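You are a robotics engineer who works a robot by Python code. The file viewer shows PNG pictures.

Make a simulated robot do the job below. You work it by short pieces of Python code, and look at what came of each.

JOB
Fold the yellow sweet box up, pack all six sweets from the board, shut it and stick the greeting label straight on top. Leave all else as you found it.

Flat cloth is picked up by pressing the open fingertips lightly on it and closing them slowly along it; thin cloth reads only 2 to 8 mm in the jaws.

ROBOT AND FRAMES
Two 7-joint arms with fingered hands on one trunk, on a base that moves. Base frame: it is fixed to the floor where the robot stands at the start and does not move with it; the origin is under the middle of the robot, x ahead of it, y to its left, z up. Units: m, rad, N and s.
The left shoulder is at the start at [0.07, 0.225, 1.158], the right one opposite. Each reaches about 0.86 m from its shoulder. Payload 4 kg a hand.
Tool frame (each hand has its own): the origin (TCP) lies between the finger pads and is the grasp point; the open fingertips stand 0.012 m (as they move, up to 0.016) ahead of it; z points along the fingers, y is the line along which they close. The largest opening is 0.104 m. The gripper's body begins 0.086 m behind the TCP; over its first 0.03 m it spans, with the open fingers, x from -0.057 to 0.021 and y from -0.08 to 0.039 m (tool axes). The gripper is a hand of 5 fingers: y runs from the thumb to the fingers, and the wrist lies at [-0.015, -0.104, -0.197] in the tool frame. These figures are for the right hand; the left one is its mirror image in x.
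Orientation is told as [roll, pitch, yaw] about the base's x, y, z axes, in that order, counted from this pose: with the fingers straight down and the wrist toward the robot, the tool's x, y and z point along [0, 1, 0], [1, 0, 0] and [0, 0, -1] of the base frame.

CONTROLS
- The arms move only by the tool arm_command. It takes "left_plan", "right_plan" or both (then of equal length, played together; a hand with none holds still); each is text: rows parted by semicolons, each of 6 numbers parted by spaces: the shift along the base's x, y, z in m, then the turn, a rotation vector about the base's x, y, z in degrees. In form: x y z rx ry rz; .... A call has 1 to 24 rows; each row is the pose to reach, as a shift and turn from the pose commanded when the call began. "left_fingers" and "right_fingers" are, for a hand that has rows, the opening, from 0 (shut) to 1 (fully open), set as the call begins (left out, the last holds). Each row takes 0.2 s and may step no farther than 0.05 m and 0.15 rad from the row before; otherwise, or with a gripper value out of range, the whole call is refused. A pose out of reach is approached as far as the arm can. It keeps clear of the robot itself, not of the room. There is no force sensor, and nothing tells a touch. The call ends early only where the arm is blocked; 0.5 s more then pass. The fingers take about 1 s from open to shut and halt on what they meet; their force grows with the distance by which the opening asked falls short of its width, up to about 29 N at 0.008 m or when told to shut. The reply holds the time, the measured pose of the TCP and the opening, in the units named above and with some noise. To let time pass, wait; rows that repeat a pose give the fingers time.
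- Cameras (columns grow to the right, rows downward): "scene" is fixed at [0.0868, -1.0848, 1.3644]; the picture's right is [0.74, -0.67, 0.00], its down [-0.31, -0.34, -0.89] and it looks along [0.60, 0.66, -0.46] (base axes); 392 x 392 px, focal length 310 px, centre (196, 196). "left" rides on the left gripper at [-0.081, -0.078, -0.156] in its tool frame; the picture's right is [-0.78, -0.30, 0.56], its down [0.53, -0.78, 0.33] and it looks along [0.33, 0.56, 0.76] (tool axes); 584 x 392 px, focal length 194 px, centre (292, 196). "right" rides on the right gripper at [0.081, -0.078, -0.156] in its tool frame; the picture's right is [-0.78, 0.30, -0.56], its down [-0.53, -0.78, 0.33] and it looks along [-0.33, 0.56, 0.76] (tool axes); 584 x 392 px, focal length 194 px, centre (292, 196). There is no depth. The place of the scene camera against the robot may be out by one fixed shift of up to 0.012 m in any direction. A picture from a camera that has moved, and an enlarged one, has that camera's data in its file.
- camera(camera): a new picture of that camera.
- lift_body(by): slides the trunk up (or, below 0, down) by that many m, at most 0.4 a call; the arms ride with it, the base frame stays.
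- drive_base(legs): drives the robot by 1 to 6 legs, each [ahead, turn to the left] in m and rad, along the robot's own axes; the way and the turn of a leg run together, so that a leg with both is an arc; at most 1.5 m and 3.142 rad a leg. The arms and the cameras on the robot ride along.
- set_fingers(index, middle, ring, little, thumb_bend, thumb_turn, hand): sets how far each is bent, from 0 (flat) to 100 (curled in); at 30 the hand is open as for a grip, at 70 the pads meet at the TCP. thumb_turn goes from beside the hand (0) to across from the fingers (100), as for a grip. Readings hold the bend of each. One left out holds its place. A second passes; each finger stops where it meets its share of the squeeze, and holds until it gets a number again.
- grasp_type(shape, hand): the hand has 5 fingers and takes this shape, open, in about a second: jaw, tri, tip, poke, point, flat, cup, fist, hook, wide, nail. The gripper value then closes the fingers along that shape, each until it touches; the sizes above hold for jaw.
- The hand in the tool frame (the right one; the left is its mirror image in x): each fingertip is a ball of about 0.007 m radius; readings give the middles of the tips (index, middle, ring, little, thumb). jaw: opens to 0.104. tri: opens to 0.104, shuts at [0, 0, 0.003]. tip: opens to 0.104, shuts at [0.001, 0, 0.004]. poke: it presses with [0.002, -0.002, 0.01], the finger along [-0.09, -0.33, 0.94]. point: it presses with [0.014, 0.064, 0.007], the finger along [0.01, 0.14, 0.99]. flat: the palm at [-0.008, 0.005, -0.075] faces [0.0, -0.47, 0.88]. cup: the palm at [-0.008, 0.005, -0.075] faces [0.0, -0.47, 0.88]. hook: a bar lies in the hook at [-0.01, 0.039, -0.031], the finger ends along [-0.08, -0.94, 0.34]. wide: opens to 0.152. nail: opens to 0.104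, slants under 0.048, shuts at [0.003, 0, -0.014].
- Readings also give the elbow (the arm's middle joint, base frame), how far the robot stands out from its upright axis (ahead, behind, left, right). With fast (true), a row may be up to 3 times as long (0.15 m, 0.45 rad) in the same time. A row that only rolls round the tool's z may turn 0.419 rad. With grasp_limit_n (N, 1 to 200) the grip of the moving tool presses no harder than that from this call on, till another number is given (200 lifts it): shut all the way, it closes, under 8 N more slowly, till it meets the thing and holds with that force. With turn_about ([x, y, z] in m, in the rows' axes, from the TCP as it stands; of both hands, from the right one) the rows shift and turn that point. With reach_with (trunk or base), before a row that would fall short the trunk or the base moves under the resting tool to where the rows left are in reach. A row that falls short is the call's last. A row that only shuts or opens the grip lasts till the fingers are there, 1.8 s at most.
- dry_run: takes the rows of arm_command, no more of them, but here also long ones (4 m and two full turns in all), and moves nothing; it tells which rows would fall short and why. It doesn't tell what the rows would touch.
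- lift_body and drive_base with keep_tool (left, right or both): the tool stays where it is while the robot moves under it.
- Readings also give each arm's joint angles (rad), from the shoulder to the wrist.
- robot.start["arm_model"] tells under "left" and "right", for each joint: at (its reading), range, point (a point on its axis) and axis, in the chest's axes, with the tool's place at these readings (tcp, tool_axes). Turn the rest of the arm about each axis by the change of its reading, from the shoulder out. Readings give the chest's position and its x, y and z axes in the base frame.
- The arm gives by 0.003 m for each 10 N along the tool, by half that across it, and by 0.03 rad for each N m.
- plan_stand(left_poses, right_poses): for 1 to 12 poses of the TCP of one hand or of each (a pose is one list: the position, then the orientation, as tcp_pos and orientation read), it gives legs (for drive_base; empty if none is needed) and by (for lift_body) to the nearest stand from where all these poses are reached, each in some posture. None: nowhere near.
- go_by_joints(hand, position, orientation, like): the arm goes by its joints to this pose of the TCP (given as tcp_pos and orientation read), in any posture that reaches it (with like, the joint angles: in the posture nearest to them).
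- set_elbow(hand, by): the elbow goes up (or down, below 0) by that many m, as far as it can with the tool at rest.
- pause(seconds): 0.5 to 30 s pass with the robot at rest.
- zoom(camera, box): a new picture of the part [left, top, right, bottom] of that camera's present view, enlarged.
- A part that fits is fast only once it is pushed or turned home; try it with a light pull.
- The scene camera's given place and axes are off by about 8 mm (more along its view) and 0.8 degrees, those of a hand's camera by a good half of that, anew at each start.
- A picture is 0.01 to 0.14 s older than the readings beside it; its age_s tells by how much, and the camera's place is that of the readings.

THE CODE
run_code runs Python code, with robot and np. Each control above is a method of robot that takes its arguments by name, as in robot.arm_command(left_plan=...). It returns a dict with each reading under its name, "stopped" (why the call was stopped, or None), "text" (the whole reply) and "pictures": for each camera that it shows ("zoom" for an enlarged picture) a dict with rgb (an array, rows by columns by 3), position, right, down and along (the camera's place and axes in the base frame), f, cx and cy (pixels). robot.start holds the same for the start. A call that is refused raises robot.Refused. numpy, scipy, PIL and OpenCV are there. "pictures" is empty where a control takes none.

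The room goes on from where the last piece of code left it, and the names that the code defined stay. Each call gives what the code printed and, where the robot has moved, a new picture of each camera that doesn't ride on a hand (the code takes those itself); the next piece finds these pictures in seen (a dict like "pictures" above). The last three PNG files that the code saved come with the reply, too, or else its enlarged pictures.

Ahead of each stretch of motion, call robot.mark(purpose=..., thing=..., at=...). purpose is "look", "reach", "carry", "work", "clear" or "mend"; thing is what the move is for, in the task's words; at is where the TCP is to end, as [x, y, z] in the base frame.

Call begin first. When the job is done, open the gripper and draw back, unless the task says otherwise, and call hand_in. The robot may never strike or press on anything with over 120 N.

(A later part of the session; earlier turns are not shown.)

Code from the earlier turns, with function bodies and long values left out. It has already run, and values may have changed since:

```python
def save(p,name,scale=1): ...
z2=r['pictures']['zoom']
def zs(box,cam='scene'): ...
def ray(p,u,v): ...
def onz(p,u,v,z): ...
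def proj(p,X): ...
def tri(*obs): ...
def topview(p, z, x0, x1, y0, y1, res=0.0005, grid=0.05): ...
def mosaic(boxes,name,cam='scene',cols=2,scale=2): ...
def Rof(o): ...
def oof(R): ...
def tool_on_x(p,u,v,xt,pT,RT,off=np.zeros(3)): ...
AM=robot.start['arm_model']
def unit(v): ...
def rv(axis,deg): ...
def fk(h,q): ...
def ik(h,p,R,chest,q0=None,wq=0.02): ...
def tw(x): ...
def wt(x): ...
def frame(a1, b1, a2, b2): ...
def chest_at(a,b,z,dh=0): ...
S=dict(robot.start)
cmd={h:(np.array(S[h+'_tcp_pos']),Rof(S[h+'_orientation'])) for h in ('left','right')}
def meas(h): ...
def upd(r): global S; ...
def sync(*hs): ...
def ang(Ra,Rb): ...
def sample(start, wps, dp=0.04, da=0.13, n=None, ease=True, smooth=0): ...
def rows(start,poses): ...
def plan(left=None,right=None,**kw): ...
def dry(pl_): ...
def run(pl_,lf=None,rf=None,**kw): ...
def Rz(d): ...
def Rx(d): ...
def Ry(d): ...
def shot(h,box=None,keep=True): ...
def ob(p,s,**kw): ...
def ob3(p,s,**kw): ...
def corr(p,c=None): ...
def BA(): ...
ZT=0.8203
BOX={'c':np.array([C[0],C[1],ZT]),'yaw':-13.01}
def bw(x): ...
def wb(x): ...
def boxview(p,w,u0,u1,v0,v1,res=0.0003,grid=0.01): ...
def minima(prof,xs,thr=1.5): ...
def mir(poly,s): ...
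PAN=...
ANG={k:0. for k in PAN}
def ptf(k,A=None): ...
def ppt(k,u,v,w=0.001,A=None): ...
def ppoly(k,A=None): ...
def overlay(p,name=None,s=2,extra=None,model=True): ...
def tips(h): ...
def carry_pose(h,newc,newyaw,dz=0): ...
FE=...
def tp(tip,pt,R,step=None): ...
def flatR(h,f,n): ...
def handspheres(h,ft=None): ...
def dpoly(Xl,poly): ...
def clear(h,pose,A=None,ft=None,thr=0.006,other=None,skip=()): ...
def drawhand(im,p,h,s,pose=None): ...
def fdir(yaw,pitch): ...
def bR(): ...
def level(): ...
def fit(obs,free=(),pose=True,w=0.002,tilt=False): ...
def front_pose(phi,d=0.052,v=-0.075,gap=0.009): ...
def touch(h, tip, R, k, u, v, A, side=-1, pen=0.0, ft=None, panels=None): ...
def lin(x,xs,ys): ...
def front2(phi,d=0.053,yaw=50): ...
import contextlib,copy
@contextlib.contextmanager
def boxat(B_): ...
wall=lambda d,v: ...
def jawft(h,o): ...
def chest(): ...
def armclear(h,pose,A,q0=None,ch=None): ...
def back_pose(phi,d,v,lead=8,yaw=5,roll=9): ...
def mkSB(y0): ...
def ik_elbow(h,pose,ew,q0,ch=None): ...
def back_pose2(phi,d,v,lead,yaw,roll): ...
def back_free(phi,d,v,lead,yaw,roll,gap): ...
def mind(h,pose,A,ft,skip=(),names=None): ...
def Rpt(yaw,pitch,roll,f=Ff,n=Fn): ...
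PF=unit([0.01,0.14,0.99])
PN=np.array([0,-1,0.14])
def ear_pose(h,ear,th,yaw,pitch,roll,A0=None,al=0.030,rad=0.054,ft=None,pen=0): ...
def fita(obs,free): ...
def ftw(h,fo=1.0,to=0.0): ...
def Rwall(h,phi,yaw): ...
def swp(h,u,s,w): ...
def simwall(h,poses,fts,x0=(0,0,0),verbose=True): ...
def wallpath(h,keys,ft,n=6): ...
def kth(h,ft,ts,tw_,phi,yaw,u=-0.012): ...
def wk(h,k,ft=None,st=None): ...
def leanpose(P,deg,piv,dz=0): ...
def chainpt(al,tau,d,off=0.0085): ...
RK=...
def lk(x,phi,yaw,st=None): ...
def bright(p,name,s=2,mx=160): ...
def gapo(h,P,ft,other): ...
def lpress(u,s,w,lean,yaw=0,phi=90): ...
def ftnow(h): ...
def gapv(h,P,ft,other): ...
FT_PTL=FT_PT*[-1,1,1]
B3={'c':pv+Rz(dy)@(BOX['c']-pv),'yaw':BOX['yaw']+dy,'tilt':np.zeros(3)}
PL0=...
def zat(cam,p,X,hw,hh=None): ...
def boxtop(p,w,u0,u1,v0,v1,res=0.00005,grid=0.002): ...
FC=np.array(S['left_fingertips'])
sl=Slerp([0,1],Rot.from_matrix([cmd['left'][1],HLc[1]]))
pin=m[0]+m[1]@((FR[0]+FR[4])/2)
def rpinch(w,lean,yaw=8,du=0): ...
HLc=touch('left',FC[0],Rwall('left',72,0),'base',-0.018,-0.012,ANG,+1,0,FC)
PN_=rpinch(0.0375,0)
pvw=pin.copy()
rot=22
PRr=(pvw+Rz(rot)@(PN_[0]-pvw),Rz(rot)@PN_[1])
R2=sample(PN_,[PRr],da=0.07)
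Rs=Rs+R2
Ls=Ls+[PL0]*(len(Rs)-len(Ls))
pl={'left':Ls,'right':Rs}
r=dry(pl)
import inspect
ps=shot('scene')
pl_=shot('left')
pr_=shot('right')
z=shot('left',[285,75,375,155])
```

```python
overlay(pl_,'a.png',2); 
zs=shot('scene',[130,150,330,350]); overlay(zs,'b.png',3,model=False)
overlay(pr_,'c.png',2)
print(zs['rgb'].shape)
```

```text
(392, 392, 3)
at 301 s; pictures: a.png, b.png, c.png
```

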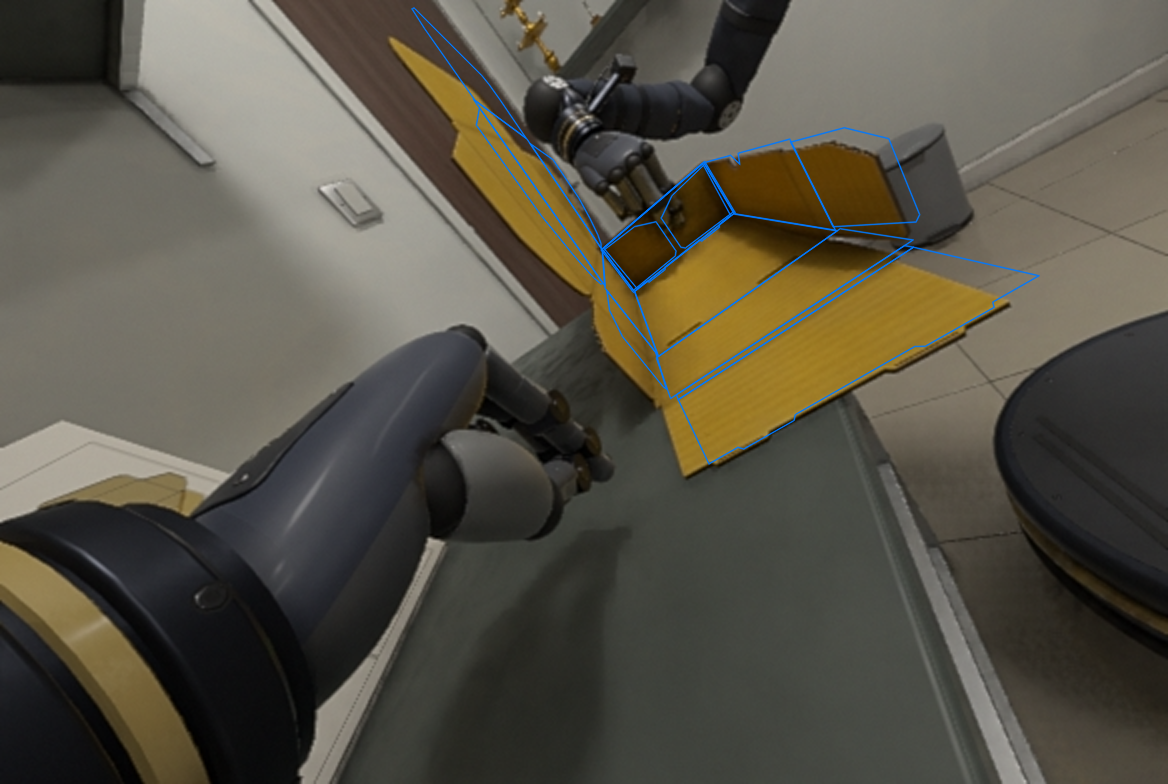

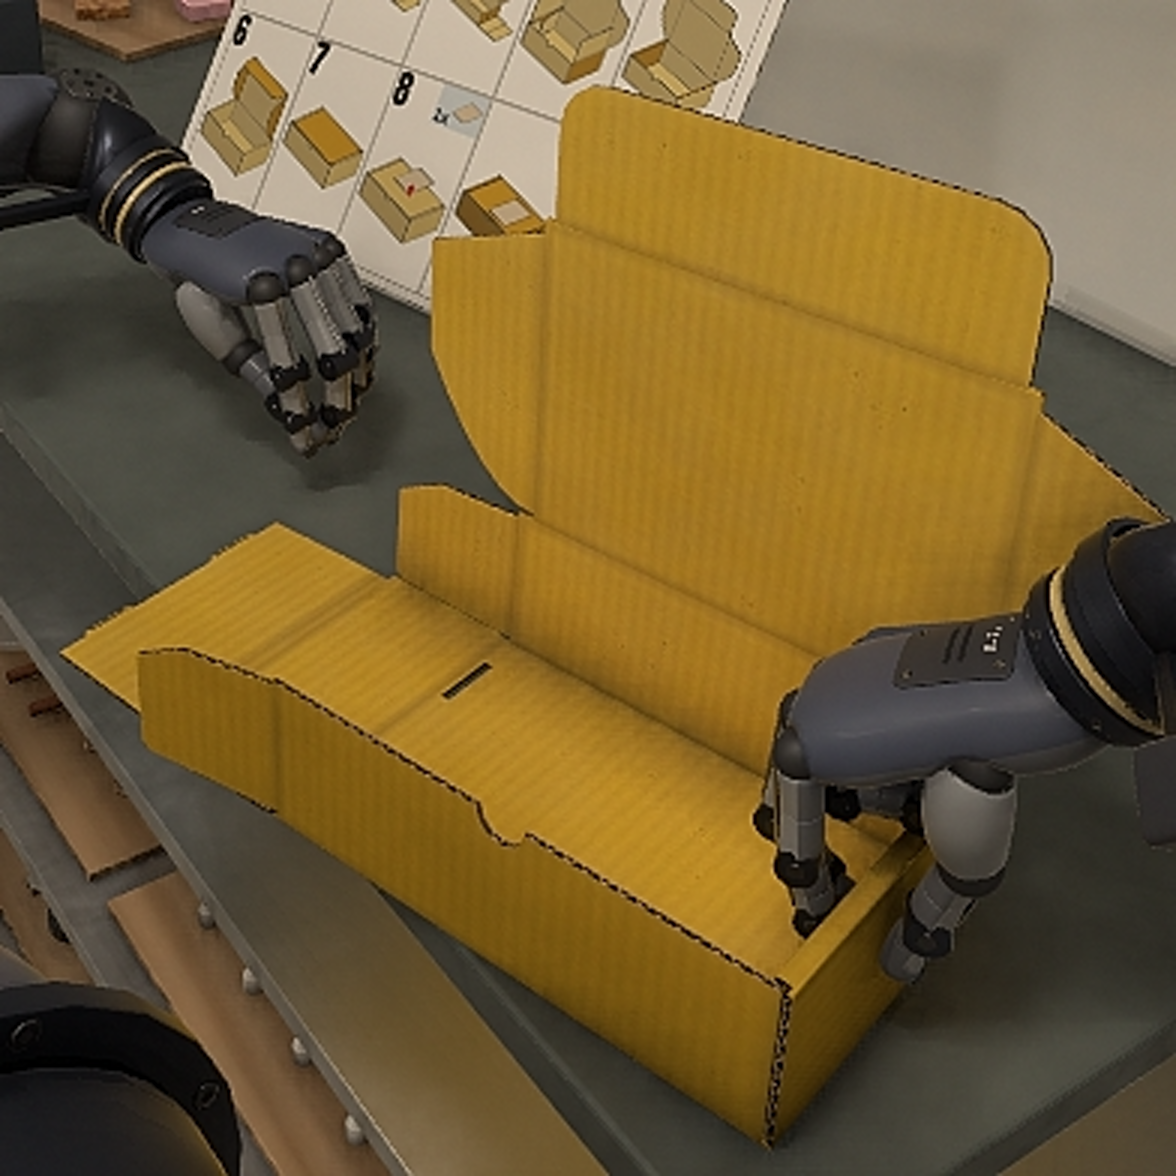

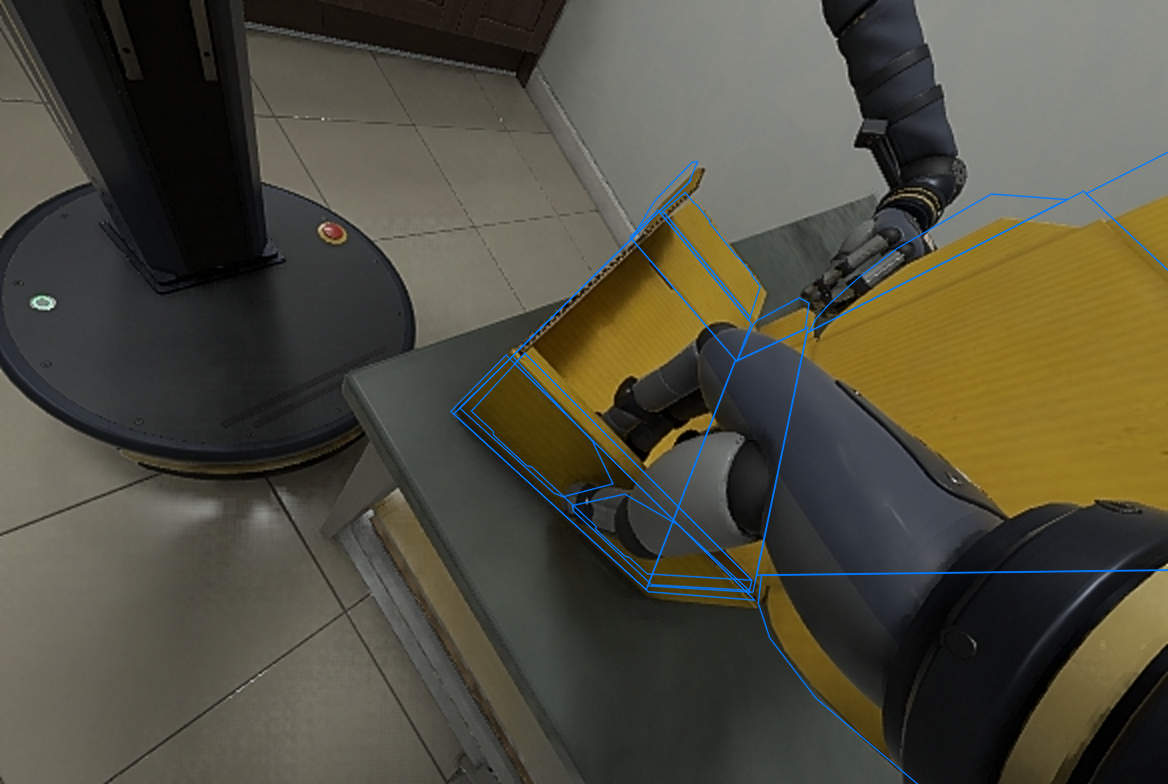

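```python
obs=[(pl_,2,{'inLf':(1008,303),'inLb':(686,476),'outLb':(660,405),'slotLf':(778,268),'slotLb':(684,335),'earFL':(877,153),'notch':(734,166),'frontR':(707,163)}),
(zs,3,{'inLf':(62,653),'inLb':(277,522),'slotLb':(467,680),'earBL':(400,490),'earBLc':(443,485),'earFL':(140,654),'earFLc':(182,648),'notch':(511,846),'frontR':(785,985),'cutFR':(770,1146),'flapL':(434,239),'flapL2':(432,348),'lidLf':(553,220),'lidRf':(1043,395),'tuckL':(575,97),'tuckR':(1035,222),'cutLidL':(525,515),'frontL':(277,681)})]
fit(obs,free=['front','back','lid','tuck','earFL','earBL','flapL','outL'],tilt=True)
overlay(pl_,'a.png',2); overlay(zs,'b.png',3); overlay(pr_,'c.png',2)
print(wb(cmd['right'][0]), wb(tips('right')))
```

```text
box in table [ 0.0818  0.1709 -0.0002] yaw rel 16.34 tilt [-0.4  0.   0. ] {'front': 88.9, 'back': 87.2, 'lid': 1.9, 'tuck': 2.4, 'earFL': -9.6, 'earBL': -0.9, 'flapL': 0.4, 'outL': 0.3} res mm [('inLf', 1.6), ('inLb', 0.6), ('outLb', 2.0), ('slotLf', 1.3), ('slotLb', 1.2), ('earFL', 0.4), ('notch', 2.3), ('frontR', 4.8), ('inLf', 0.4), ('inLb', 1.0), ('slotLb', 1.0), ('earBL', 0.8), ('earBLc', 1.7), ('earFL', 0.3), ('earFLc', 1.1), ('notch', 3.4), ('frontR', 1.6), ('cutFR', 2.4), ('flapL', 0.6), ('flapL2', 0.4), ('lidLf', 1.4), ('lidRf', 0.7), ('tuckL', 1.4), ('tuckR', 4.4), ('cutLidL', 2.7), ('frontL', 0.4)]
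[-0.0139 -0.1127  0.0411] [[-0.021  -0.1058  0.0391]
 [-0.0031 -0.1076  0.0422]
 [ 0.017  -0.1217  0.1003]
 [ 0.0239 -0.1137  0.1107]
 [-0.0095 -0.1257  0.0403]]
at 301 s; pictures: a.png, b.png, c.png
```

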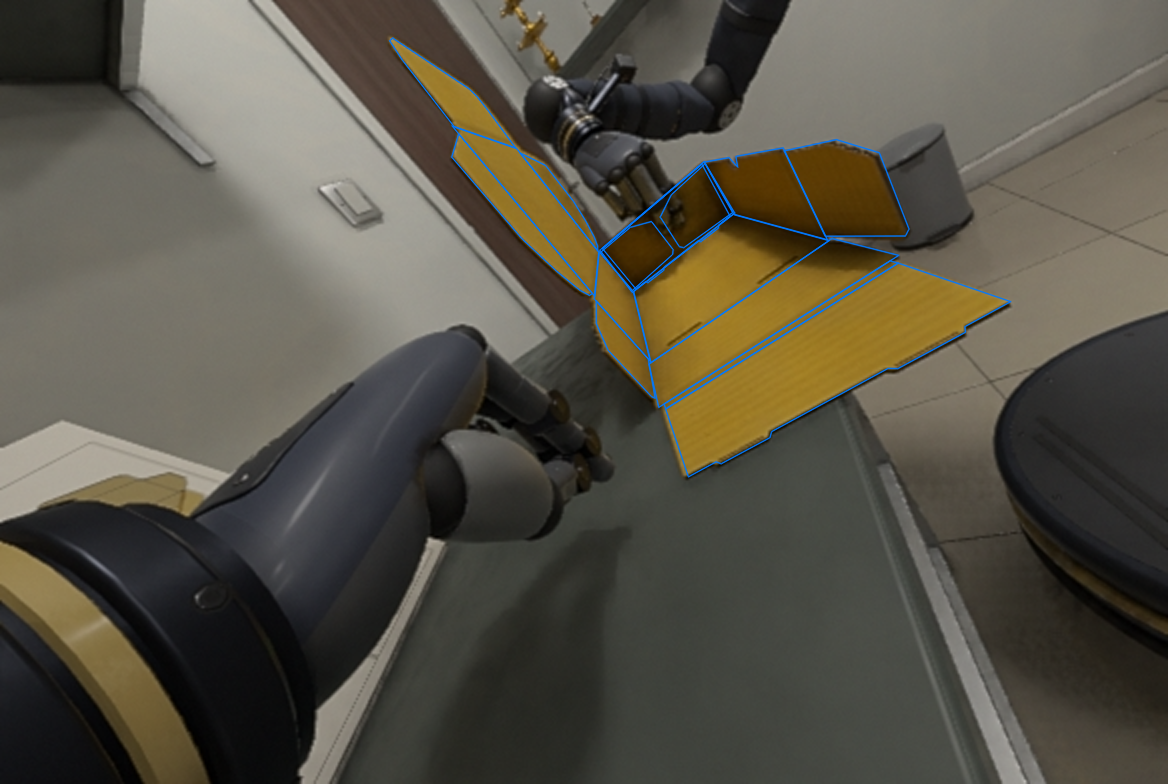

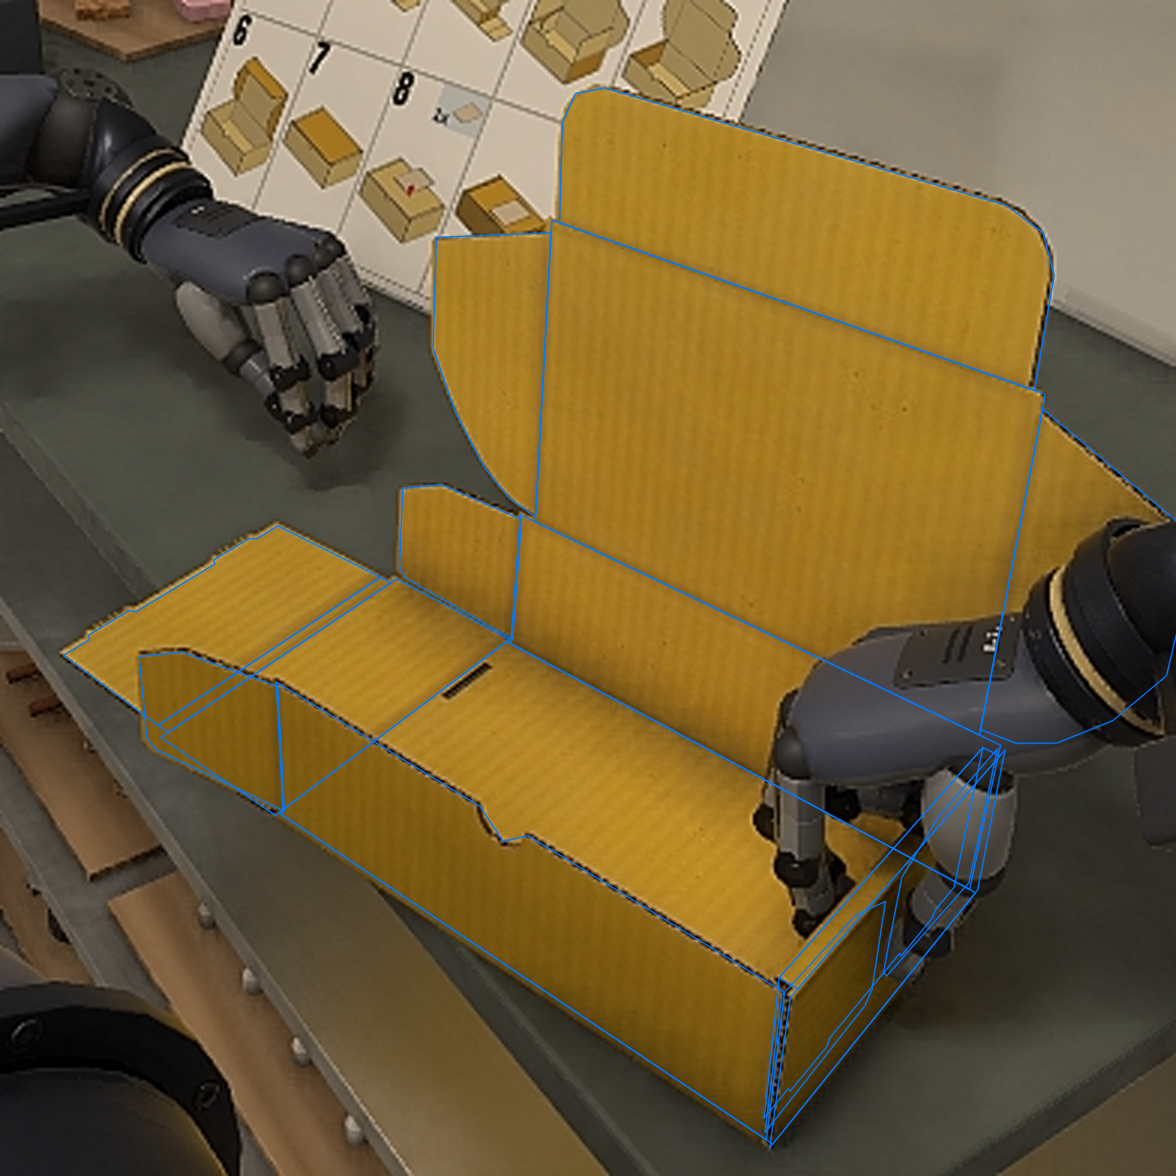

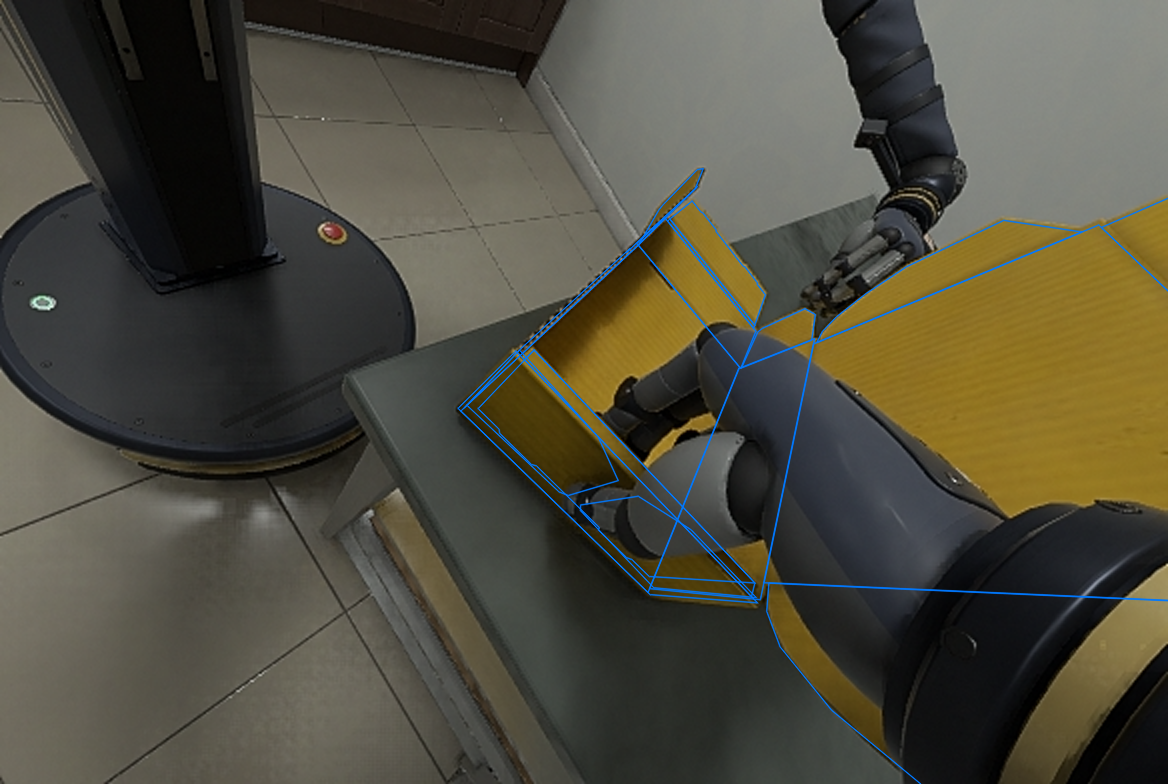

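```python
level(); BOX['c'][2]=ZT; B4=copy.deepcopy(BOX)
ANG['outL']=0; ANG['back']=88
print(np.round(AM['left']['range'],2)); print(np.round(AM['right']['range'],2))
print(FT_PTL, PF, PN)
FH=np.array(S['right_fingertips']); j=jawft('right',0.8); FH[0]=j[0]; FH[1]=j[1]; FH[4]=j[4]; print(FH)
RH=bR()@Rz(6)@bR().T@Rwall('right',90,0)
HP=(bw([-0.008,-0.03,0.0125]),RH)
print(wb(HP[0]+FH@RH.T)); print(clear('right',HP,ANG,FH,thr=0.02)); print(armclear('right',HP,ANG))
def chk(h,WP,ft,other=None,fo=None,q0=None):
    q=np.array(S[h+'_joint angles'] if q0 is None else q0)
    for P,A in WP:
        q,e,el,best=armclear(h,P,A,q)
        s=''
        if other is not None:
            h2='left' if h=='right' else 'right'; N,X,r=handspheres(h,ft); N2,X2,r2=handspheres(h2,fo); W=P[0]+X@P[1].T; W2=other[0]+X2@other[1].T
            D=np.linalg.norm(W[:,None]-W2[None],axis=-1)-r[:,None]-r2[None]; s='gap %.0f'%(D.min()*1000)
        print(np.round(wb(P[0]+P[1]@ft[0]),3),q,e,best,'|',clear(h,P,A,ft),s)
    return q
WBL=[ear_pose('left','earBL',th,-lin(th,[0,60,158],[92,80,58]),50,-lin(th,[0,158],[0,15]),ft=FT_PTL) for th in [0,20,40,60,80,100,120,140,155]]
chk('left',WBL,FT_PTL,HP,FH)
```

```text
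[[-1.15  2.97]
 [-0.4   2.57]
 [-2.57  2.57]
 [ 0.03  2.51]
 [-2.86  2.86]
 [-2.01  2.01]
 [-3.    3.  ]]
[[-1.15  2.97]
 [-0.4   2.57]
 [-2.57  2.57]
 [ 0.03  2.51]
 [-2.86  2.86]
 [-2.01  2.01]
 [-3.    3.  ]]
[[-0.0135  0.0658 -0.0009]
 [ 0.01   -0.0086 -0.0532]
 [ 0.0248 -0.0104 -0.0562]
 [ 0.0382 -0.0111 -0.0595]
 [-0.0189  0.0341 -0.0277]] [0.01   0.14   0.9901] [ 0.   -1.    0.14]
[[ 0.0063  0.0476  0.0036]
 [-0.0109  0.0491  0.0036]
 [-0.027  -0.0163 -0.0572]
 [-0.0358 -0.0102 -0.0675]
 [ 0.0002 -0.0494  0.0025]]
[[-0.0192  0.0166  0.0089]
 [-0.0023  0.02    0.0089]
 [ 0.0206 -0.0434  0.0697]
 [ 0.0287 -0.0364  0.08  ]
 [-0.003  -0.0791  0.01  ]]
mid-base -1, cuff-flapR 16, mid-TABLE 1
(array([ 0.89,  0.33, -0.89,  1.74,  1.39, -1.53, -0.69]), np.float64(0.0), array([ 0.01, -0.21,  0.09]), (np.float64(0.018), 'flapR'))
[0.086 0.169 0.031] [ 0.92  1.11 -1.15  1.32  2.6  -1.21 -1.7 ] 0.0 (np.float64(0.152), 'inL') | ind-earBL -0 gap 148
[0.067 0.168 0.031] [ 0.85  1.23 -1.15  1.5   2.66 -1.04 -1.68] 0.0 (np.float64(0.147), 'inL') | ind-earBL -0 gap 138
[0.049 0.162 0.032] [ 0.79  1.33 -1.16  1.68  2.71 -0.87 -1.67] 0.0 (np.float64(0.14), 'inL') | ind-earBL 0 gap 124
[0.035 0.149 0.032] [ 0.74  1.4  -1.18  1.83  2.77 -0.69 -1.67] 0.0 (np.float64(0.131), 'inL') | ind-earBL 0 gap 108
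[0.025 0.132 0.033] [ 0.7   1.45 -1.19  1.97  2.82 -0.49 -1.67] 0.0 (np.float64(0.113), 'inL') | ind-earBL 0 gap 89
[0.022 0.114 0.033] [ 0.67  1.46 -1.2   2.09  2.84 -0.29 -1.65] 0.0 (np.float64(0.097), 'inL') | ind-earBL -0 gap 71
[0.026 0.095 0.033] [ 0.7   1.44 -1.27  2.18  2.83 -0.09 -1.59] 0.0 (np.float64(0.083), 'inL') | ind-earBL 0 gap 56
[0.036 0.079 0.032] [ 0.81  1.39 -1.4   2.24  2.84  0.11 -1.56] 0.0 (np.float64(0.073), 'inL') | ind-earBL -0 gap 48
[0.047 0.069 0.032] [ 0.9   1.35 -1.49  2.26  2.84  0.25 -1.52] 0.0 (np.float64(0.067), 'earFL') | ind-earBL -0 gap 49
at 301 s; pictures: none, as the robot has not moved
```

```python
WBL=[ear_pose('left','earBL',th,-lin(th,[0,60,158],[92,85,72]),lin(th,[0,80,158],[52,60,64]),-lin(th,[0,158],[0,10]),ft=FT_PTL) for th in [0,20,40,60,80,100,120,140,155]]
q=chk('left',WBL,FT_PTL,HP,FH)
A1={**ANG,'earBL':90}
print()
WFL=[ear_pose('left','earFL',th,-lin(th,[0,158],[66,85]),lin(th,[0,80,158],[55,62,64]),0,A0=A1,ft=FT_PTL) for th in [-10,20,40,60,80,100,120,140,155]]
q=chk('left',WFL,FT_PTL,HP,FH,q)
```

```text
[0.086 0.169 0.031] [ 0.94  1.12 -1.16  1.34  2.57 -1.2  -1.67] 0.0 (np.float64(0.155), 'inL') | ind-earBL -0 gap 148
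[0.067 0.168 0.031] [ 0.91  1.22 -1.17  1.51  2.56 -1.07 -1.61] 0.0 (np.float64(0.154), 'inL') | ind-earBL 0 gap 138
[0.049 0.162 0.032] [ 0.89  1.3  -1.19  1.66  2.54 -0.94 -1.53] 0.0 (np.float64(0.15), 'inL') | ind-earBL 0 gap 124
[0.035 0.149 0.032] [ 0.89  1.36 -1.21  1.8   2.48 -0.82 -1.43] 0.0 (np.float64(0.145), 'inL') | ind-earBL 0 gap 108
[0.025 0.132 0.033] [ 0.91  1.39 -1.24  1.92  2.38 -0.69 -1.27] 0.0 (np.float64(0.14), 'inL') | ind-earBL 0 gap 89
[0.022 0.114 0.033] [ 0.94  1.4  -1.28  2.01  2.24 -0.58 -1.08] 0.0 (np.float64(0.133), 'inL') | ind-earBL -0 gap 71
[0.026 0.095 0.033] [ 0.99  1.37 -1.32  2.08  2.04 -0.5  -0.82] 0.0 (np.float64(0.127), 'inL') | ind-earBL 0 gap 56
[0.036 0.079 0.032] [ 1.03  1.33 -1.36  2.11  1.8  -0.46 -0.53] 0.0 (np.float64(0.124), 'flapL') | ind-earBL 0 gap 48
[0.047 0.069 0.032] [ 1.06  1.3  -1.37  2.12  1.62 -0.46 -0.31] 0.0 (np.float64(0.112), 'flapL') | ind-earBL -0 gap 49

[-0.094  0.166  0.031] [ 1.77  1.98 -2.33  2.35  2.32 -0.49 -1.44] 0.0 (np.float64(0.169), 'inL') | ind-earFL 0 gap 146
[-0.066  0.168  0.031] [ 1.81  1.86 -2.3   2.27  2.35 -0.52 -1.4 ] 0.0 (np.float64(0.16), 'inL') | ind-earFL -0 gap 134
[-0.048  0.162  0.032] [ 1.83  1.75 -2.29  2.22  2.36 -0.52 -1.35] 0.0 (np.float64(0.154), 'inL') | ind-earFL 0 gap 121
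[-0.034  0.149  0.032] [ 1.84  1.64 -2.28  2.18  2.36 -0.52 -1.31] 0.0 (np.float64(0.149), 'inL') | ind-earFL -0 gap 105
[-0.025  0.132  0.032] [ 1.85  1.54 -2.27  2.16  2.34 -0.5  -1.25] 0.0 (np.float64(0.143), 'inL') | ind-earFL 0 gap 87
[-0.022  0.114  0.032] [ 1.84  1.46 -2.26  2.14  2.37 -0.48 -1.25] 0.0 (np.float64(0.136), 'inL') | ind-earFL 0 gap 69
[-0.026  0.095  0.032] [ 1.83  1.39 -2.26  2.14  2.37 -0.46 -1.23] 0.0 (np.float64(0.131), 'inL') | ind-earFL 0 gap 53
[-0.035  0.079  0.032] [ 1.83  1.34 -2.27  2.16  2.35 -0.44 -1.21] 0.0 (np.float64(0.128), 'inL') | ind-earFL 0 gap 43
[-0.046  0.069  0.032] [ 1.84  1.31 -2.28  2.18  2.33 -0.43 -1.19] 0.0 (np.float64(0.128), 'inL') | ind-earFL 0, lit1-earBL 6 gap 43
at 301 s; pictures: none, as the robot has not moved
```

```python
FWL=ftw('left'); print(FWL)
A2={**ANG,'earBL':90,'earFL':90}
def lk(al,tau,d,phi,yaw,u):
    s,w=chainpt(al,tau,d); return [u,s,w,phi,yaw]
LK=[[-0.100,-0.122,-0.022,10,55],[-0.054,-0.112,-0.018,10,55],lk(10,3,0.036,12,52,-0.052),lk(25,7,0.040,16,44,-0.045),lk(42,12,0.046,23,30,-0.032),lk(59,18,0.052,30,16,-0.02),lk(72,28,0.054,38,8,-0.013)]+[lk(*k,4,-0.012) for k in RK[2:-1]]+[kth('left',FWL,-0.0105,0.044,87,2)]
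ps=wallpath('left',LK,FWL,n=3)
out=simwall('left',ps,[FWL]*len(ps))
q=None
for P,o in zip(ps,out):
    A={**A2,'outL':o[0][0],'topL':o[0][1],'inL':o[0][2]}
    q,e,el,best=armclear('left',P,A,q if q is not None else S['left_joint angles'])
    print(np.round(wb(P[0]+P[1]@FWL[1]),3),np.round(o[0]),sorted(set(o[1]))[:4],q,e,'|',clear('left',P,A,FWL,thr=0.012,skip=('inL','topL','outL')),gapo('left',P,FWL,HP))
```

```text
[[-0.0062  0.0573  0.0031]
 [ 0.0107  0.0596  0.0035]
 [ 0.0282  0.0599 -0.0003]
 [ 0.0437  0.057  -0.0191]
 [ 0.     -0.008   0.003 ]]
[-0.085  0.237 -0.021] [0. 0. 0.] [] [-0.71  0.22  0.26  1.7   2.84 -1.2  -2.48] 0.0 |  ind-mid1 226
[-0.069  0.233 -0.019] [0. 0. 0.] [] [-0.67  0.22  0.25  1.69  2.84 -1.17 -2.47] 0.0 |  ind-mid1 218
[-0.054  0.23  -0.018] [0. 0. 0.] [] [-0.63  0.23  0.24  1.69  2.83 -1.13 -2.46] 0.0 |  ind-mid1 209
[-0.053  0.231 -0.007] [3. 1. 1.] ['mid@i52'] [-0.65  0.25  0.24  1.74  2.83 -1.1  -2.43] 0.0 |  ind-mid1 207
[-0.053  0.231  0.004] [6. 4. 4.] [] [-0.67  0.28  0.25  1.78  2.83 -1.07 -2.4 ] 0.0 |  ind-mid1 206
[-0.052  0.232  0.015] [9. 6. 6.] [] [-0.69  0.3   0.26  1.82  2.83 -1.05 -2.38] 0.0 |  ind-mid1 205
[-0.05   0.23   0.026] [15.  5.  5.] ['ind@i23'] [-0.7   0.35  0.27  1.86  2.83 -1.02 -2.33] 0.0 |  ind-mid1 202
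[-0.047  0.229  0.037] [8. 4. 3.] [] [-0.72  0.41  0.28  1.9   2.83 -0.99 -2.28] 0.0 |  ind-mid1 200
[-0.045  0.227  0.048] [8. 4. 3.] [] [-0.73  0.47  0.29  1.93  2.83 -0.97 -2.23] 0.0 |  ind-mid1 198
[-0.041  0.221  0.061] [8. 4. 3.] [] [-0.73  0.56  0.3   1.96  2.83 -0.94 -2.16] 0.0 |  ind-mid1 194
[-0.036  0.215  0.073] [8. 4. 3.] [] [-0.72  0.66  0.31  1.98  2.83 -0.93 -2.09] 0.0 |  ind-mid1 190
[-0.032  0.209  0.086] [13.  5.  5.] ['thumb@i33'] [-0.71  0.76  0.32  1.99  2.83 -0.93 -2.02] 0.0 |  ind-mid1 187
[-0.028  0.199  0.096] [19.  7.  6.] ['thumb@i29'] [-0.68  0.85  0.31  2.    2.83 -0.92 -1.95] 0.0 |  ind-mid1 178
[-0.024  0.188  0.107] [21. 15. 14.] ['thumb@i28'] [-0.64  0.94  0.29  2.    2.83 -0.92 -1.89] 0.0 |  ind-mid1 170
[-0.02   0.177  0.117] [28. 16. 15.] ['thumb@i28'] [-0.57  1.04  0.25  1.99  2.83 -0.94 -1.84] 0.0 |  ind-mid1 162
[-0.018  0.165  0.121] [14. 10. 11.] ['thumb1@i70'] [-0.52  1.11  0.21  2.01  2.82 -0.91 -1.8 ] 0.0 |  ind-mid1 151
[-0.015  0.152  0.126] [16. 11. 11.] [] [-0.44  1.18  0.15  2.01  2.82 -0.9  -1.76] 0.0 |  mid-mid1 140
[-0.013  0.139  0.13 ] [16. 11. 11.] [] [-0.33  1.24  0.05  2.01  2.8  -0.88 -1.71] 0.0 |  mid-mid1 129
[-0.013  0.126  0.13 ] [16. 11. 11.] [] [-0.23  1.28 -0.04  2.04  2.76 -0.84 -1.65] 0.0 |  mid-mid1 116
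[-0.012  0.113  0.13 ] [16. 11. 11.] [] [-0.09  1.3  -0.15  2.06  2.68 -0.82 -1.55] 0.0 |  mid-mid1 103
[-0.012  0.1    0.13 ] [16. 11. 11.] [] [ 0.06  1.3  -0.25  2.07  2.57 -0.81 -1.43] 0.0 |  mid-mid1 91
[-0.012  0.093  0.125] [16. 11. 11.] [] [ 0.14  1.31 -0.31  2.1   2.49 -0.8  -1.33] 0.0 |  mid-mid1 83
[-0.012  0.087  0.121] [16. 11. 11.] [] [ 0.23  1.31 -0.37  2.12  2.39 -0.79 -1.22] 0.0 |  mid-mid1 76
[-0.012  0.08   0.117] [16. 11. 11.] [] [ 0.31  1.3  -0.43  2.14  2.28 -0.8  -1.1 ] 0.0 |  mid-mid1 68
[-0.012  0.077  0.112] [16. 11. 11.] [] [ 0.35  1.29 -0.46  2.14  2.22 -0.81 -1.05] 0.0 |  mid-mid1 64
[-0.012  0.074  0.107] [16. 11. 11.] [] [ 0.39  1.27 -0.49  2.15  2.17 -0.81 -0.99] 0.0 | thumb-earFL 11 mid-mid1 60
[-0.012  0.071  0.102] [16. 11. 11.] [] [ 0.42  1.26 -0.52  2.16  2.11 -0.83 -0.94] 0.0 | thumb-earFL 8 mid-mid1 56
[-0.012  0.069  0.097] [16. 11. 11.] [] [ 0.44  1.25 -0.54  2.16  2.07 -0.84 -0.91] 0.0 | thumb-earFL 7 mid-mid1 54
[-0.012  0.068  0.092] [16. 11. 11.] [] [ 0.46  1.24 -0.56  2.16  2.03 -0.85 -0.87] 0.0 | thumb-earFL 6 mid-mid1 51
[-0.012  0.067  0.086] [16. 11. 11.] [] [ 0.48  1.23 -0.57  2.16  1.99 -0.86 -0.84] 0.0 | thumb-earFL 5 mid-mid1 49
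[-0.012  0.066  0.08 ] [16. 11. 11.] [] [ 0.51  1.22 -0.6   2.17  1.93 -0.89 -0.78] 0.0 | thumb-earFL 5 mid-mid1 47
[-0.012  0.065  0.074] [16. 11. 11.] [] [ 0.55  1.2  -0.62  2.17  1.88 -0.92 -0.73] 0.0 | thumb-earFL 5 mid-mid1 45
[-0.012  0.064  0.068] [16. 11. 11.] [] [ 0.58  1.19 -0.64  2.18  1.82 -0.95 -0.68] 0.0 | thumb-earFL 5 mid-mid1 43
[-0.008  0.063  0.061] [16. 11. 11.] [] [ 0.66  1.14 -0.68  2.16  1.75 -1.05 -0.61] 0.0 | thumb-earFL 5 mid-mid1 41
[-0.003  0.062  0.054] [16. 11. 11.] [] [ 0.73  1.09 -0.72  2.14  1.69 -1.14 -0.55] 0.0 | thumb-earFL 5 mid-mid1 39
[0.001 0.061 0.047] [16. 11. 11.] [] [ 0.79  1.04 -0.76  2.12  1.63 -1.22 -0.51] 0.0 | thumb-earFL 5 mid-mid1 37
at 301 s; pictures: none, as the robot has not moved
```

```python
def simshow(LK,n=12,every=6,ft=None):
    ft=FWL if ft is None else ft
    ps=wallpath('left',LK,ft,n=n)
    out=simwall('left',ps,[ft]*len(ps)); q=None
    for i,(P,o) in enumerate(zip(ps,out)):
        if (i+1)%every: continue
        A={**A2,'outL':o[0][0],'topL':o[0][1],'inL':o[0][2]}
        q,e,el,best=armclear('left',P,A,q if q is not None else S['left_joint angles'])
        print(np.round(wb(P[0]+P[1]@ft[1]),3),np.round(o[0]),sorted(set(o[1]))[:4],q,e,'|',clear('left',P,A,ft,thr=0.012,skip=('inL','topL','outL')),gapo('left',P,ft,HP))
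import time; t=time.time(); simshow(LK); print(time.time()-t)
r=robot.dry_run(left_plan=rows(cmd['left'],[w[0] for w in WBL[::2]]+[w[0] for w in WFL[::2]]+[wk('left',k,FWL) for k in LK])); print(r['text'][:1200])
```

```text
[-0.077  0.235 -0.02 ] [0. 0. 0.] [] [-0.69  0.22  0.25  1.7   2.84 -1.18 -2.48] 0.0 |  ind-mid1 222
[-0.054  0.23  -0.018] [0. 0. 0.] [] [-0.63  0.23  0.23  1.69  2.83 -1.13 -2.46] 0.0 |  ind-mid1 209
[-0.053  0.231 -0.002] [5. 2. 2.] ['mid@i52'] [-0.66  0.27  0.25  1.76  2.83 -1.09 -2.42] 0.0 |  ind-mid1 206
[-0.052  0.232  0.015] [9. 6. 6.] [] [-0.69  0.3   0.26  1.82  2.83 -1.05 -2.38] 0.0 |  ind-mid1 205
[-0.048  0.229  0.031] [18.  6.  5.] ['ind@i24'] [-0.71  0.38  0.27  1.88  2.83 -1.   -2.3 ] 0.0 |  ind-mid1 201
[-0.045  0.227  0.048] [25.  8.  7.] ['ind@i29'] [-0.73  0.47  0.29  1.93  2.83 -0.97 -2.23] 0.0 |  ind-mid1 198
[-0.039  0.218  0.067] [14.  5.  4.] [] [-0.73  0.61  0.3   1.97  2.83 -0.94 -2.12] 0.0 |  ind-mid1 192
[-0.032  0.209  0.086] [14.  5.  4.] [] [-0.71  0.76  0.32  1.99  2.83 -0.93 -2.02] 0.0 |  ind-mid1 187
[-0.026  0.193  0.102] [22.  8.  6.] ['thumb@i28'] [-0.66  0.9   0.3   2.    2.83 -0.92 -1.92] 0.0 |  ind-mid1 174
[-0.02   0.177  0.117] [32. 11.  9.] ['thumb@i27'] [-0.57  1.04  0.25  1.99  2.83 -0.94 -1.84] 0.0 |  ind-mid1 162
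[-0.017  0.158  0.124] [41. 12.  9.] ['thumb@i21'] [-0.48  1.14  0.18  2.01  2.82 -0.9  -1.78] 0.0 |  mid-mid1 146
[-0.013  0.139  0.13 ] [50. 14. 10.] ['thumb@i18'] [-0.33  1.23  0.05  2.01  2.79 -0.88 -1.7 ] 0.0 |  mid-mid1 129
[-0.012  0.119  0.13 ] [60. 14. 10.] ['thumb@i12'] [-0.16  1.29 -0.08  2.05  2.71 -0.83 -1.59] 0.0 |  mid-mid1 109
[-0.012  0.1    0.13 ] [72. 11.  6.] ['ind1@i70', 'ind@i70', 'thumb@i9'] [ 0.05  1.29 -0.24  2.07  2.56 -0.82 -1.41] 0.0 |  mid-mid1 91
[-0.012  0.09   0.123] [75. 20. -2.] ['ind1@i70', 'ind@i70', 'thumb@i6'] [ 0.17  1.3  -0.33  2.11  2.43 -0.8  -1.27] 0.0 |  mid-mid1 79
[-0.012  0.08   0.117] [78. 38. 33.] ['ind@i62', 'mid@i63', 'thumb@i0', 'thumb@t7'] [ 0.3   1.29 -0.42  2.14  2.27 -0.8  -1.09] 0.0 |  mid-mid1 68
[-0.012  0.076  0.11 ] [83. 39. 33.] ['ind@i56', 'mid@i57', 'thumb@o71', 'thumb@t1'] [ 0.36  1.27 -0.46  2.15  2.19 -0.81 -1.02] 0.0 |  mid-mid1 62
[-0.012  0.071  0.102] [87. 40. 36.] ['ind@i51', 'mid@i52', 'thumb@o71', 'thumb@t0'] [ 0.41  1.26 -0.51  2.16  2.1  -0.83 -0.94] 0.0 | thumb-earFL 8 mid-mid1 56
[-0.012  0.069  0.094] [87. 44. 39.] ['ind@i49', 'mid@i50', 'thumb@o66'] [ 0.45  1.24 -0.54  2.16  2.05 -0.85 -0.89] 0.0 | thumb-earFL 6 mid-mid1 53
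[-0.012  0.067  0.086] [88. 48. 43.] ['ind@i48', 'thumb@o60'] [ 0.48  1.23 -0.57  2.16  1.99 -0.86 -0.84] 0.0 | thumb-earFL 5 mid-mid1 49
[-0.012  0.065  0.077] [88. 53. 48.] ['ind@i48', 'thumb@o54'] [ 0.53  1.21 -0.61  2.17  1.9  -0.9  -0.76] 0.0 | thumb-earFL 5 mid-mid1 46
[-0.012  0.064  0.068] [88. 58. 53.] ['ind@i50', 'thumb@o49'] [ 0.58  1.19 -0.64  2.18  1.82 -0.95 -0.68] 0.0 | thumb-earFL 5 mid-mid1 43
[-0.005  0.063  0.057] [87. 62. 58.] ['ind@i54', 'thumb@o46'] [ 0.69  1.11 -0.7   2.15  1.72 -1.09 -0.58] 0.0 | thumb-earFL 5 mid-mid1 40
[0.001 0.061 0.047] [87. 66. 63.] ['ind@i59', 'thumb@o43'] [ 0.79  1.04 -0.76  2.12  1.63 -1.23 -0.51] 0.0 | thumb-earFL 5 mid-mid1 37
5.406066179275513
every row is in reach
left fingertips at the last pose, as now bent (base frame): [[0.488, -0.616, 0.864], [0.505, -0.618, 0.865], [0.522, -0.61, 0.87], [0.538, -0.614, 0.88], [0.497, -0.62, 0.869]]
at 301 s; pictures: scene
```

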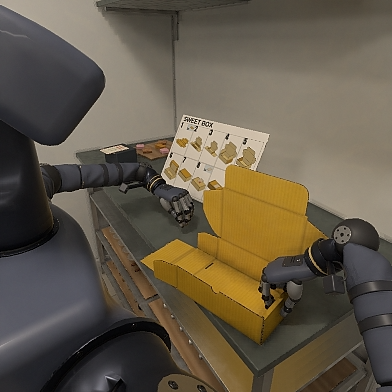

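```python
src=inspect.getsource(simwall).replace('for it in range(3):','for it in range(8):').replace('(a-0.25,a+0.25)','(a-0.015,a+0.015)')
exec(src)
simshow(LK,n=16,every=8)
```

```text
[-0.077  0.235 -0.02 ] [0. 0. 0.] [] [-0.69  0.22  0.25  1.7   2.84 -1.18 -2.48] 0.0 |  ind-mid1 222
[-0.054  0.23  -0.018] [0. 0. 0.] [] [-0.63  0.23  0.23  1.69  2.83 -1.13 -2.46] 0.0 |  ind-mid1 209
[-0.053  0.231 -0.002] [5. 2. 2.] ['mid@i52'] [-0.66  0.27  0.25  1.76  2.83 -1.09 -2.42] 0.0 |  ind-mid1 206
[-0.052  0.232  0.015] [10.  5.  4.] ['mid@i55'] [-0.69  0.3   0.26  1.82  2.83 -1.05 -2.38] 0.0 |  ind-mid1 205
[-0.048  0.229  0.031] [18.  6.  5.] ['ind@i24'] [-0.71  0.38  0.27  1.88  2.83 -1.   -2.3 ] 0.0 |  ind-mid1 201
[-0.045  0.227  0.048] [25.  8.  7.] ['ind@i29'] [-0.73  0.47  0.29  1.93  2.83 -0.97 -2.23] 0.0 |  ind-mid1 198
[-0.039  0.218  0.067] [32. 12. 10.] ['ind@i32'] [-0.73  0.61  0.3   1.97  2.83 -0.94 -2.12] 0.0 |  ind-mid1 192
[-0.032  0.209  0.086] [37. 16. 14.] ['ind@i41'] [-0.71  0.76  0.32  1.99  2.83 -0.93 -2.02] 0.0 |  ind-mid1 187
[-0.026  0.193  0.102] [43. 21. 18.] ['ind@i46'] [-0.66  0.9   0.3   2.    2.83 -0.92 -1.92] 0.0 |  ind-mid1 174
[-0.02   0.177  0.117] [45. 26. 23.] ['ind@i57'] [-0.57  1.04  0.25  1.99  2.83 -0.94 -1.84] 0.0 |  ind-mid1 162
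[-0.017  0.158  0.124] [48. 31. 28.] ['ind@i62'] [-0.48  1.14  0.18  2.01  2.82 -0.9  -1.78] 0.0 |  mid-mid1 146
[-0.013  0.139  0.13 ] [40. 30. 30.] ['thumb@i23'] [-0.33  1.23  0.05  2.01  2.79 -0.88 -1.7 ] 0.0 |  mid-mid1 129
[-0.012  0.119  0.13 ] [52. 32. 25.] ['ind@i70', 'thumb@i15'] [-0.16  1.29 -0.08  2.05  2.71 -0.83 -1.59] 0.0 |  mid-mid1 109
[-0.012  0.1    0.13 ] [60. 40. 33.] ['ind@i70', 'thumb@i13'] [ 0.05  1.29 -0.24  2.07  2.56 -0.82 -1.41] 0.0 |  mid-mid1 91
[-0.012  0.09   0.123] [68. 42. 34.] ['ind@i70', 'thumb@i5'] [ 0.17  1.3  -0.33  2.11  2.43 -0.8  -1.27] 0.0 |  mid-mid1 79
[-0.012  0.08   0.117] [78. 39. 32.] ['ind@i62', 'mid@i64', 'thumb@i0', 'thumb@t7'] [ 0.3   1.29 -0.42  2.14  2.27 -0.8  -1.09] 0.0 |  mid-mid1 68
[-0.012  0.076  0.11 ] [83. 39. 33.] ['ind@i56', 'mid@i57', 'thumb@o71', 'thumb@t1'] [ 0.36  1.27 -0.46  2.15  2.19 -0.81 -1.02] 0.0 |  mid-mid1 62
[-0.012  0.071  0.102] [87. 40. 35.] ['ind@i51', 'mid@i52', 'thumb@o71', 'thumb@t0'] [ 0.41  1.26 -0.51  2.16  2.1  -0.83 -0.94] 0.0 | thumb-earFL 8 mid-mid1 56
[-0.012  0.069  0.094] [87. 44. 39.] ['ind@i49', 'mid@i50', 'thumb@o66'] [ 0.45  1.24 -0.54  2.16  2.05 -0.85 -0.89] 0.0 | thumb-earFL 6 mid-mid1 53
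[-0.012  0.067  0.086] [88. 48. 43.] ['ind@i48', 'thumb@o60'] [ 0.48  1.23 -0.57  2.16  1.99 -0.86 -0.84] 0.0 | thumb-earFL 5 mid-mid1 49
[-0.012  0.065  0.077] [88. 53. 48.] ['ind@i48', 'thumb@o54'] [ 0.53  1.21 -0.61  2.17  1.9  -0.9  -0.76] 0.0 | thumb-earFL 5 mid-mid1 46
[-0.012  0.064  0.068] [88. 58. 53.] ['ind@i50', 'thumb@o49'] [ 0.58  1.19 -0.64  2.18  1.82 -0.95 -0.68] 0.0 | thumb-earFL 5 mid-mid1 43
[-0.005  0.063  0.057] [87. 62. 58.] ['ind@i54', 'thumb@o46'] [ 0.69  1.11 -0.7   2.15  1.72 -1.09 -0.58] 0.0 | thumb-earFL 5 mid-mid1 40
[0.001 0.061 0.047] [87. 66. 63.] ['ind@i59', 'thumb@o43'] [ 0.79  1.04 -0.76  2.12  1.63 -1.23 -0.51] 0.0 | thumb-earFL 5 mid-mid1 37
at 301 s; pictures: none, as the robot has not moved
```

```python
robot.mark(purpose='clear',thing='right side wall of the sweet box',at=[float(x) for x in cmd['right'][0]])
r=upd(robot.set_fingers(index=42,middle=42,thumb_bend=42,hand='right'))
print(S['right_bend'],S['right_fingertips'],S['right_tcp_pos'])
z=shot('left',[285,75,375,155]); bright(z,'a.png',2,mx=110)
z2=shot('right',[210,140,400,320]); bright(z2,'b.png',2,mx=130)
```

```text
[43.0, 44.0, 97.0, 100.0, 44.0, 99.0] [[0.0057, 0.0405, 0.005], [-0.0126, 0.0411, 0.0041], [-0.027, -0.0163, -0.0572], [-0.0358, -0.0102, -0.0675], [-0.0001, -0.0453, 0.0024]] [0.5193, -0.8471, 0.8626]
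Traceback (most recent call last):
  File "code144", line 4, in <module>
    z=shot('left',[285,75,375,155]); bright(z,'a.png',2,mx=110)
  File "code11", line 6, in shot
    p=robot.camera(camera=h)['pictures'][h] if box is None else zs(box,h)
                                                                ~~^^^^^^^
TypeError: 'dict' object is not callable
at 302 s; pictures: scene
```

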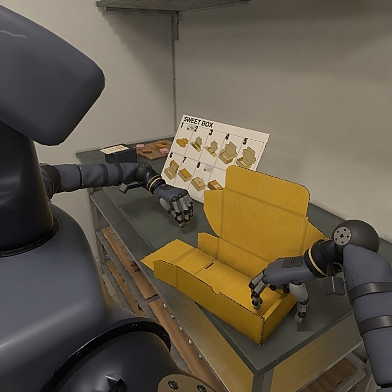

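```python
def _zoom(box,cam):
    W,H=(392,392) if cam=='scene' else (584,392)
    b=[int(round(x)) for x in box]; b=[max(0,b[0]),max(0,b[1]),min(W,b[2]),min(H,b[3])]
    return robot.zoom(camera=cam,box=b)['pictures']['zoom']
def shot(h,box=None,keep=True):
    p=robot.camera(camera=h)['pictures'][h] if box is None else _zoom(box,h)
    p=dict(p); p['cam']=h
    return p
z=shot('left',[285,75,375,155]); bright(z,'a.png',2,mx=110)
z2=shot('right',[210,140,400,320]); bright(z2,'b.png',2,mx=130)
overlay(shot('left'),'c.png',2)
```

```text
at 302 s; pictures: a.png, b.png, c.png
```

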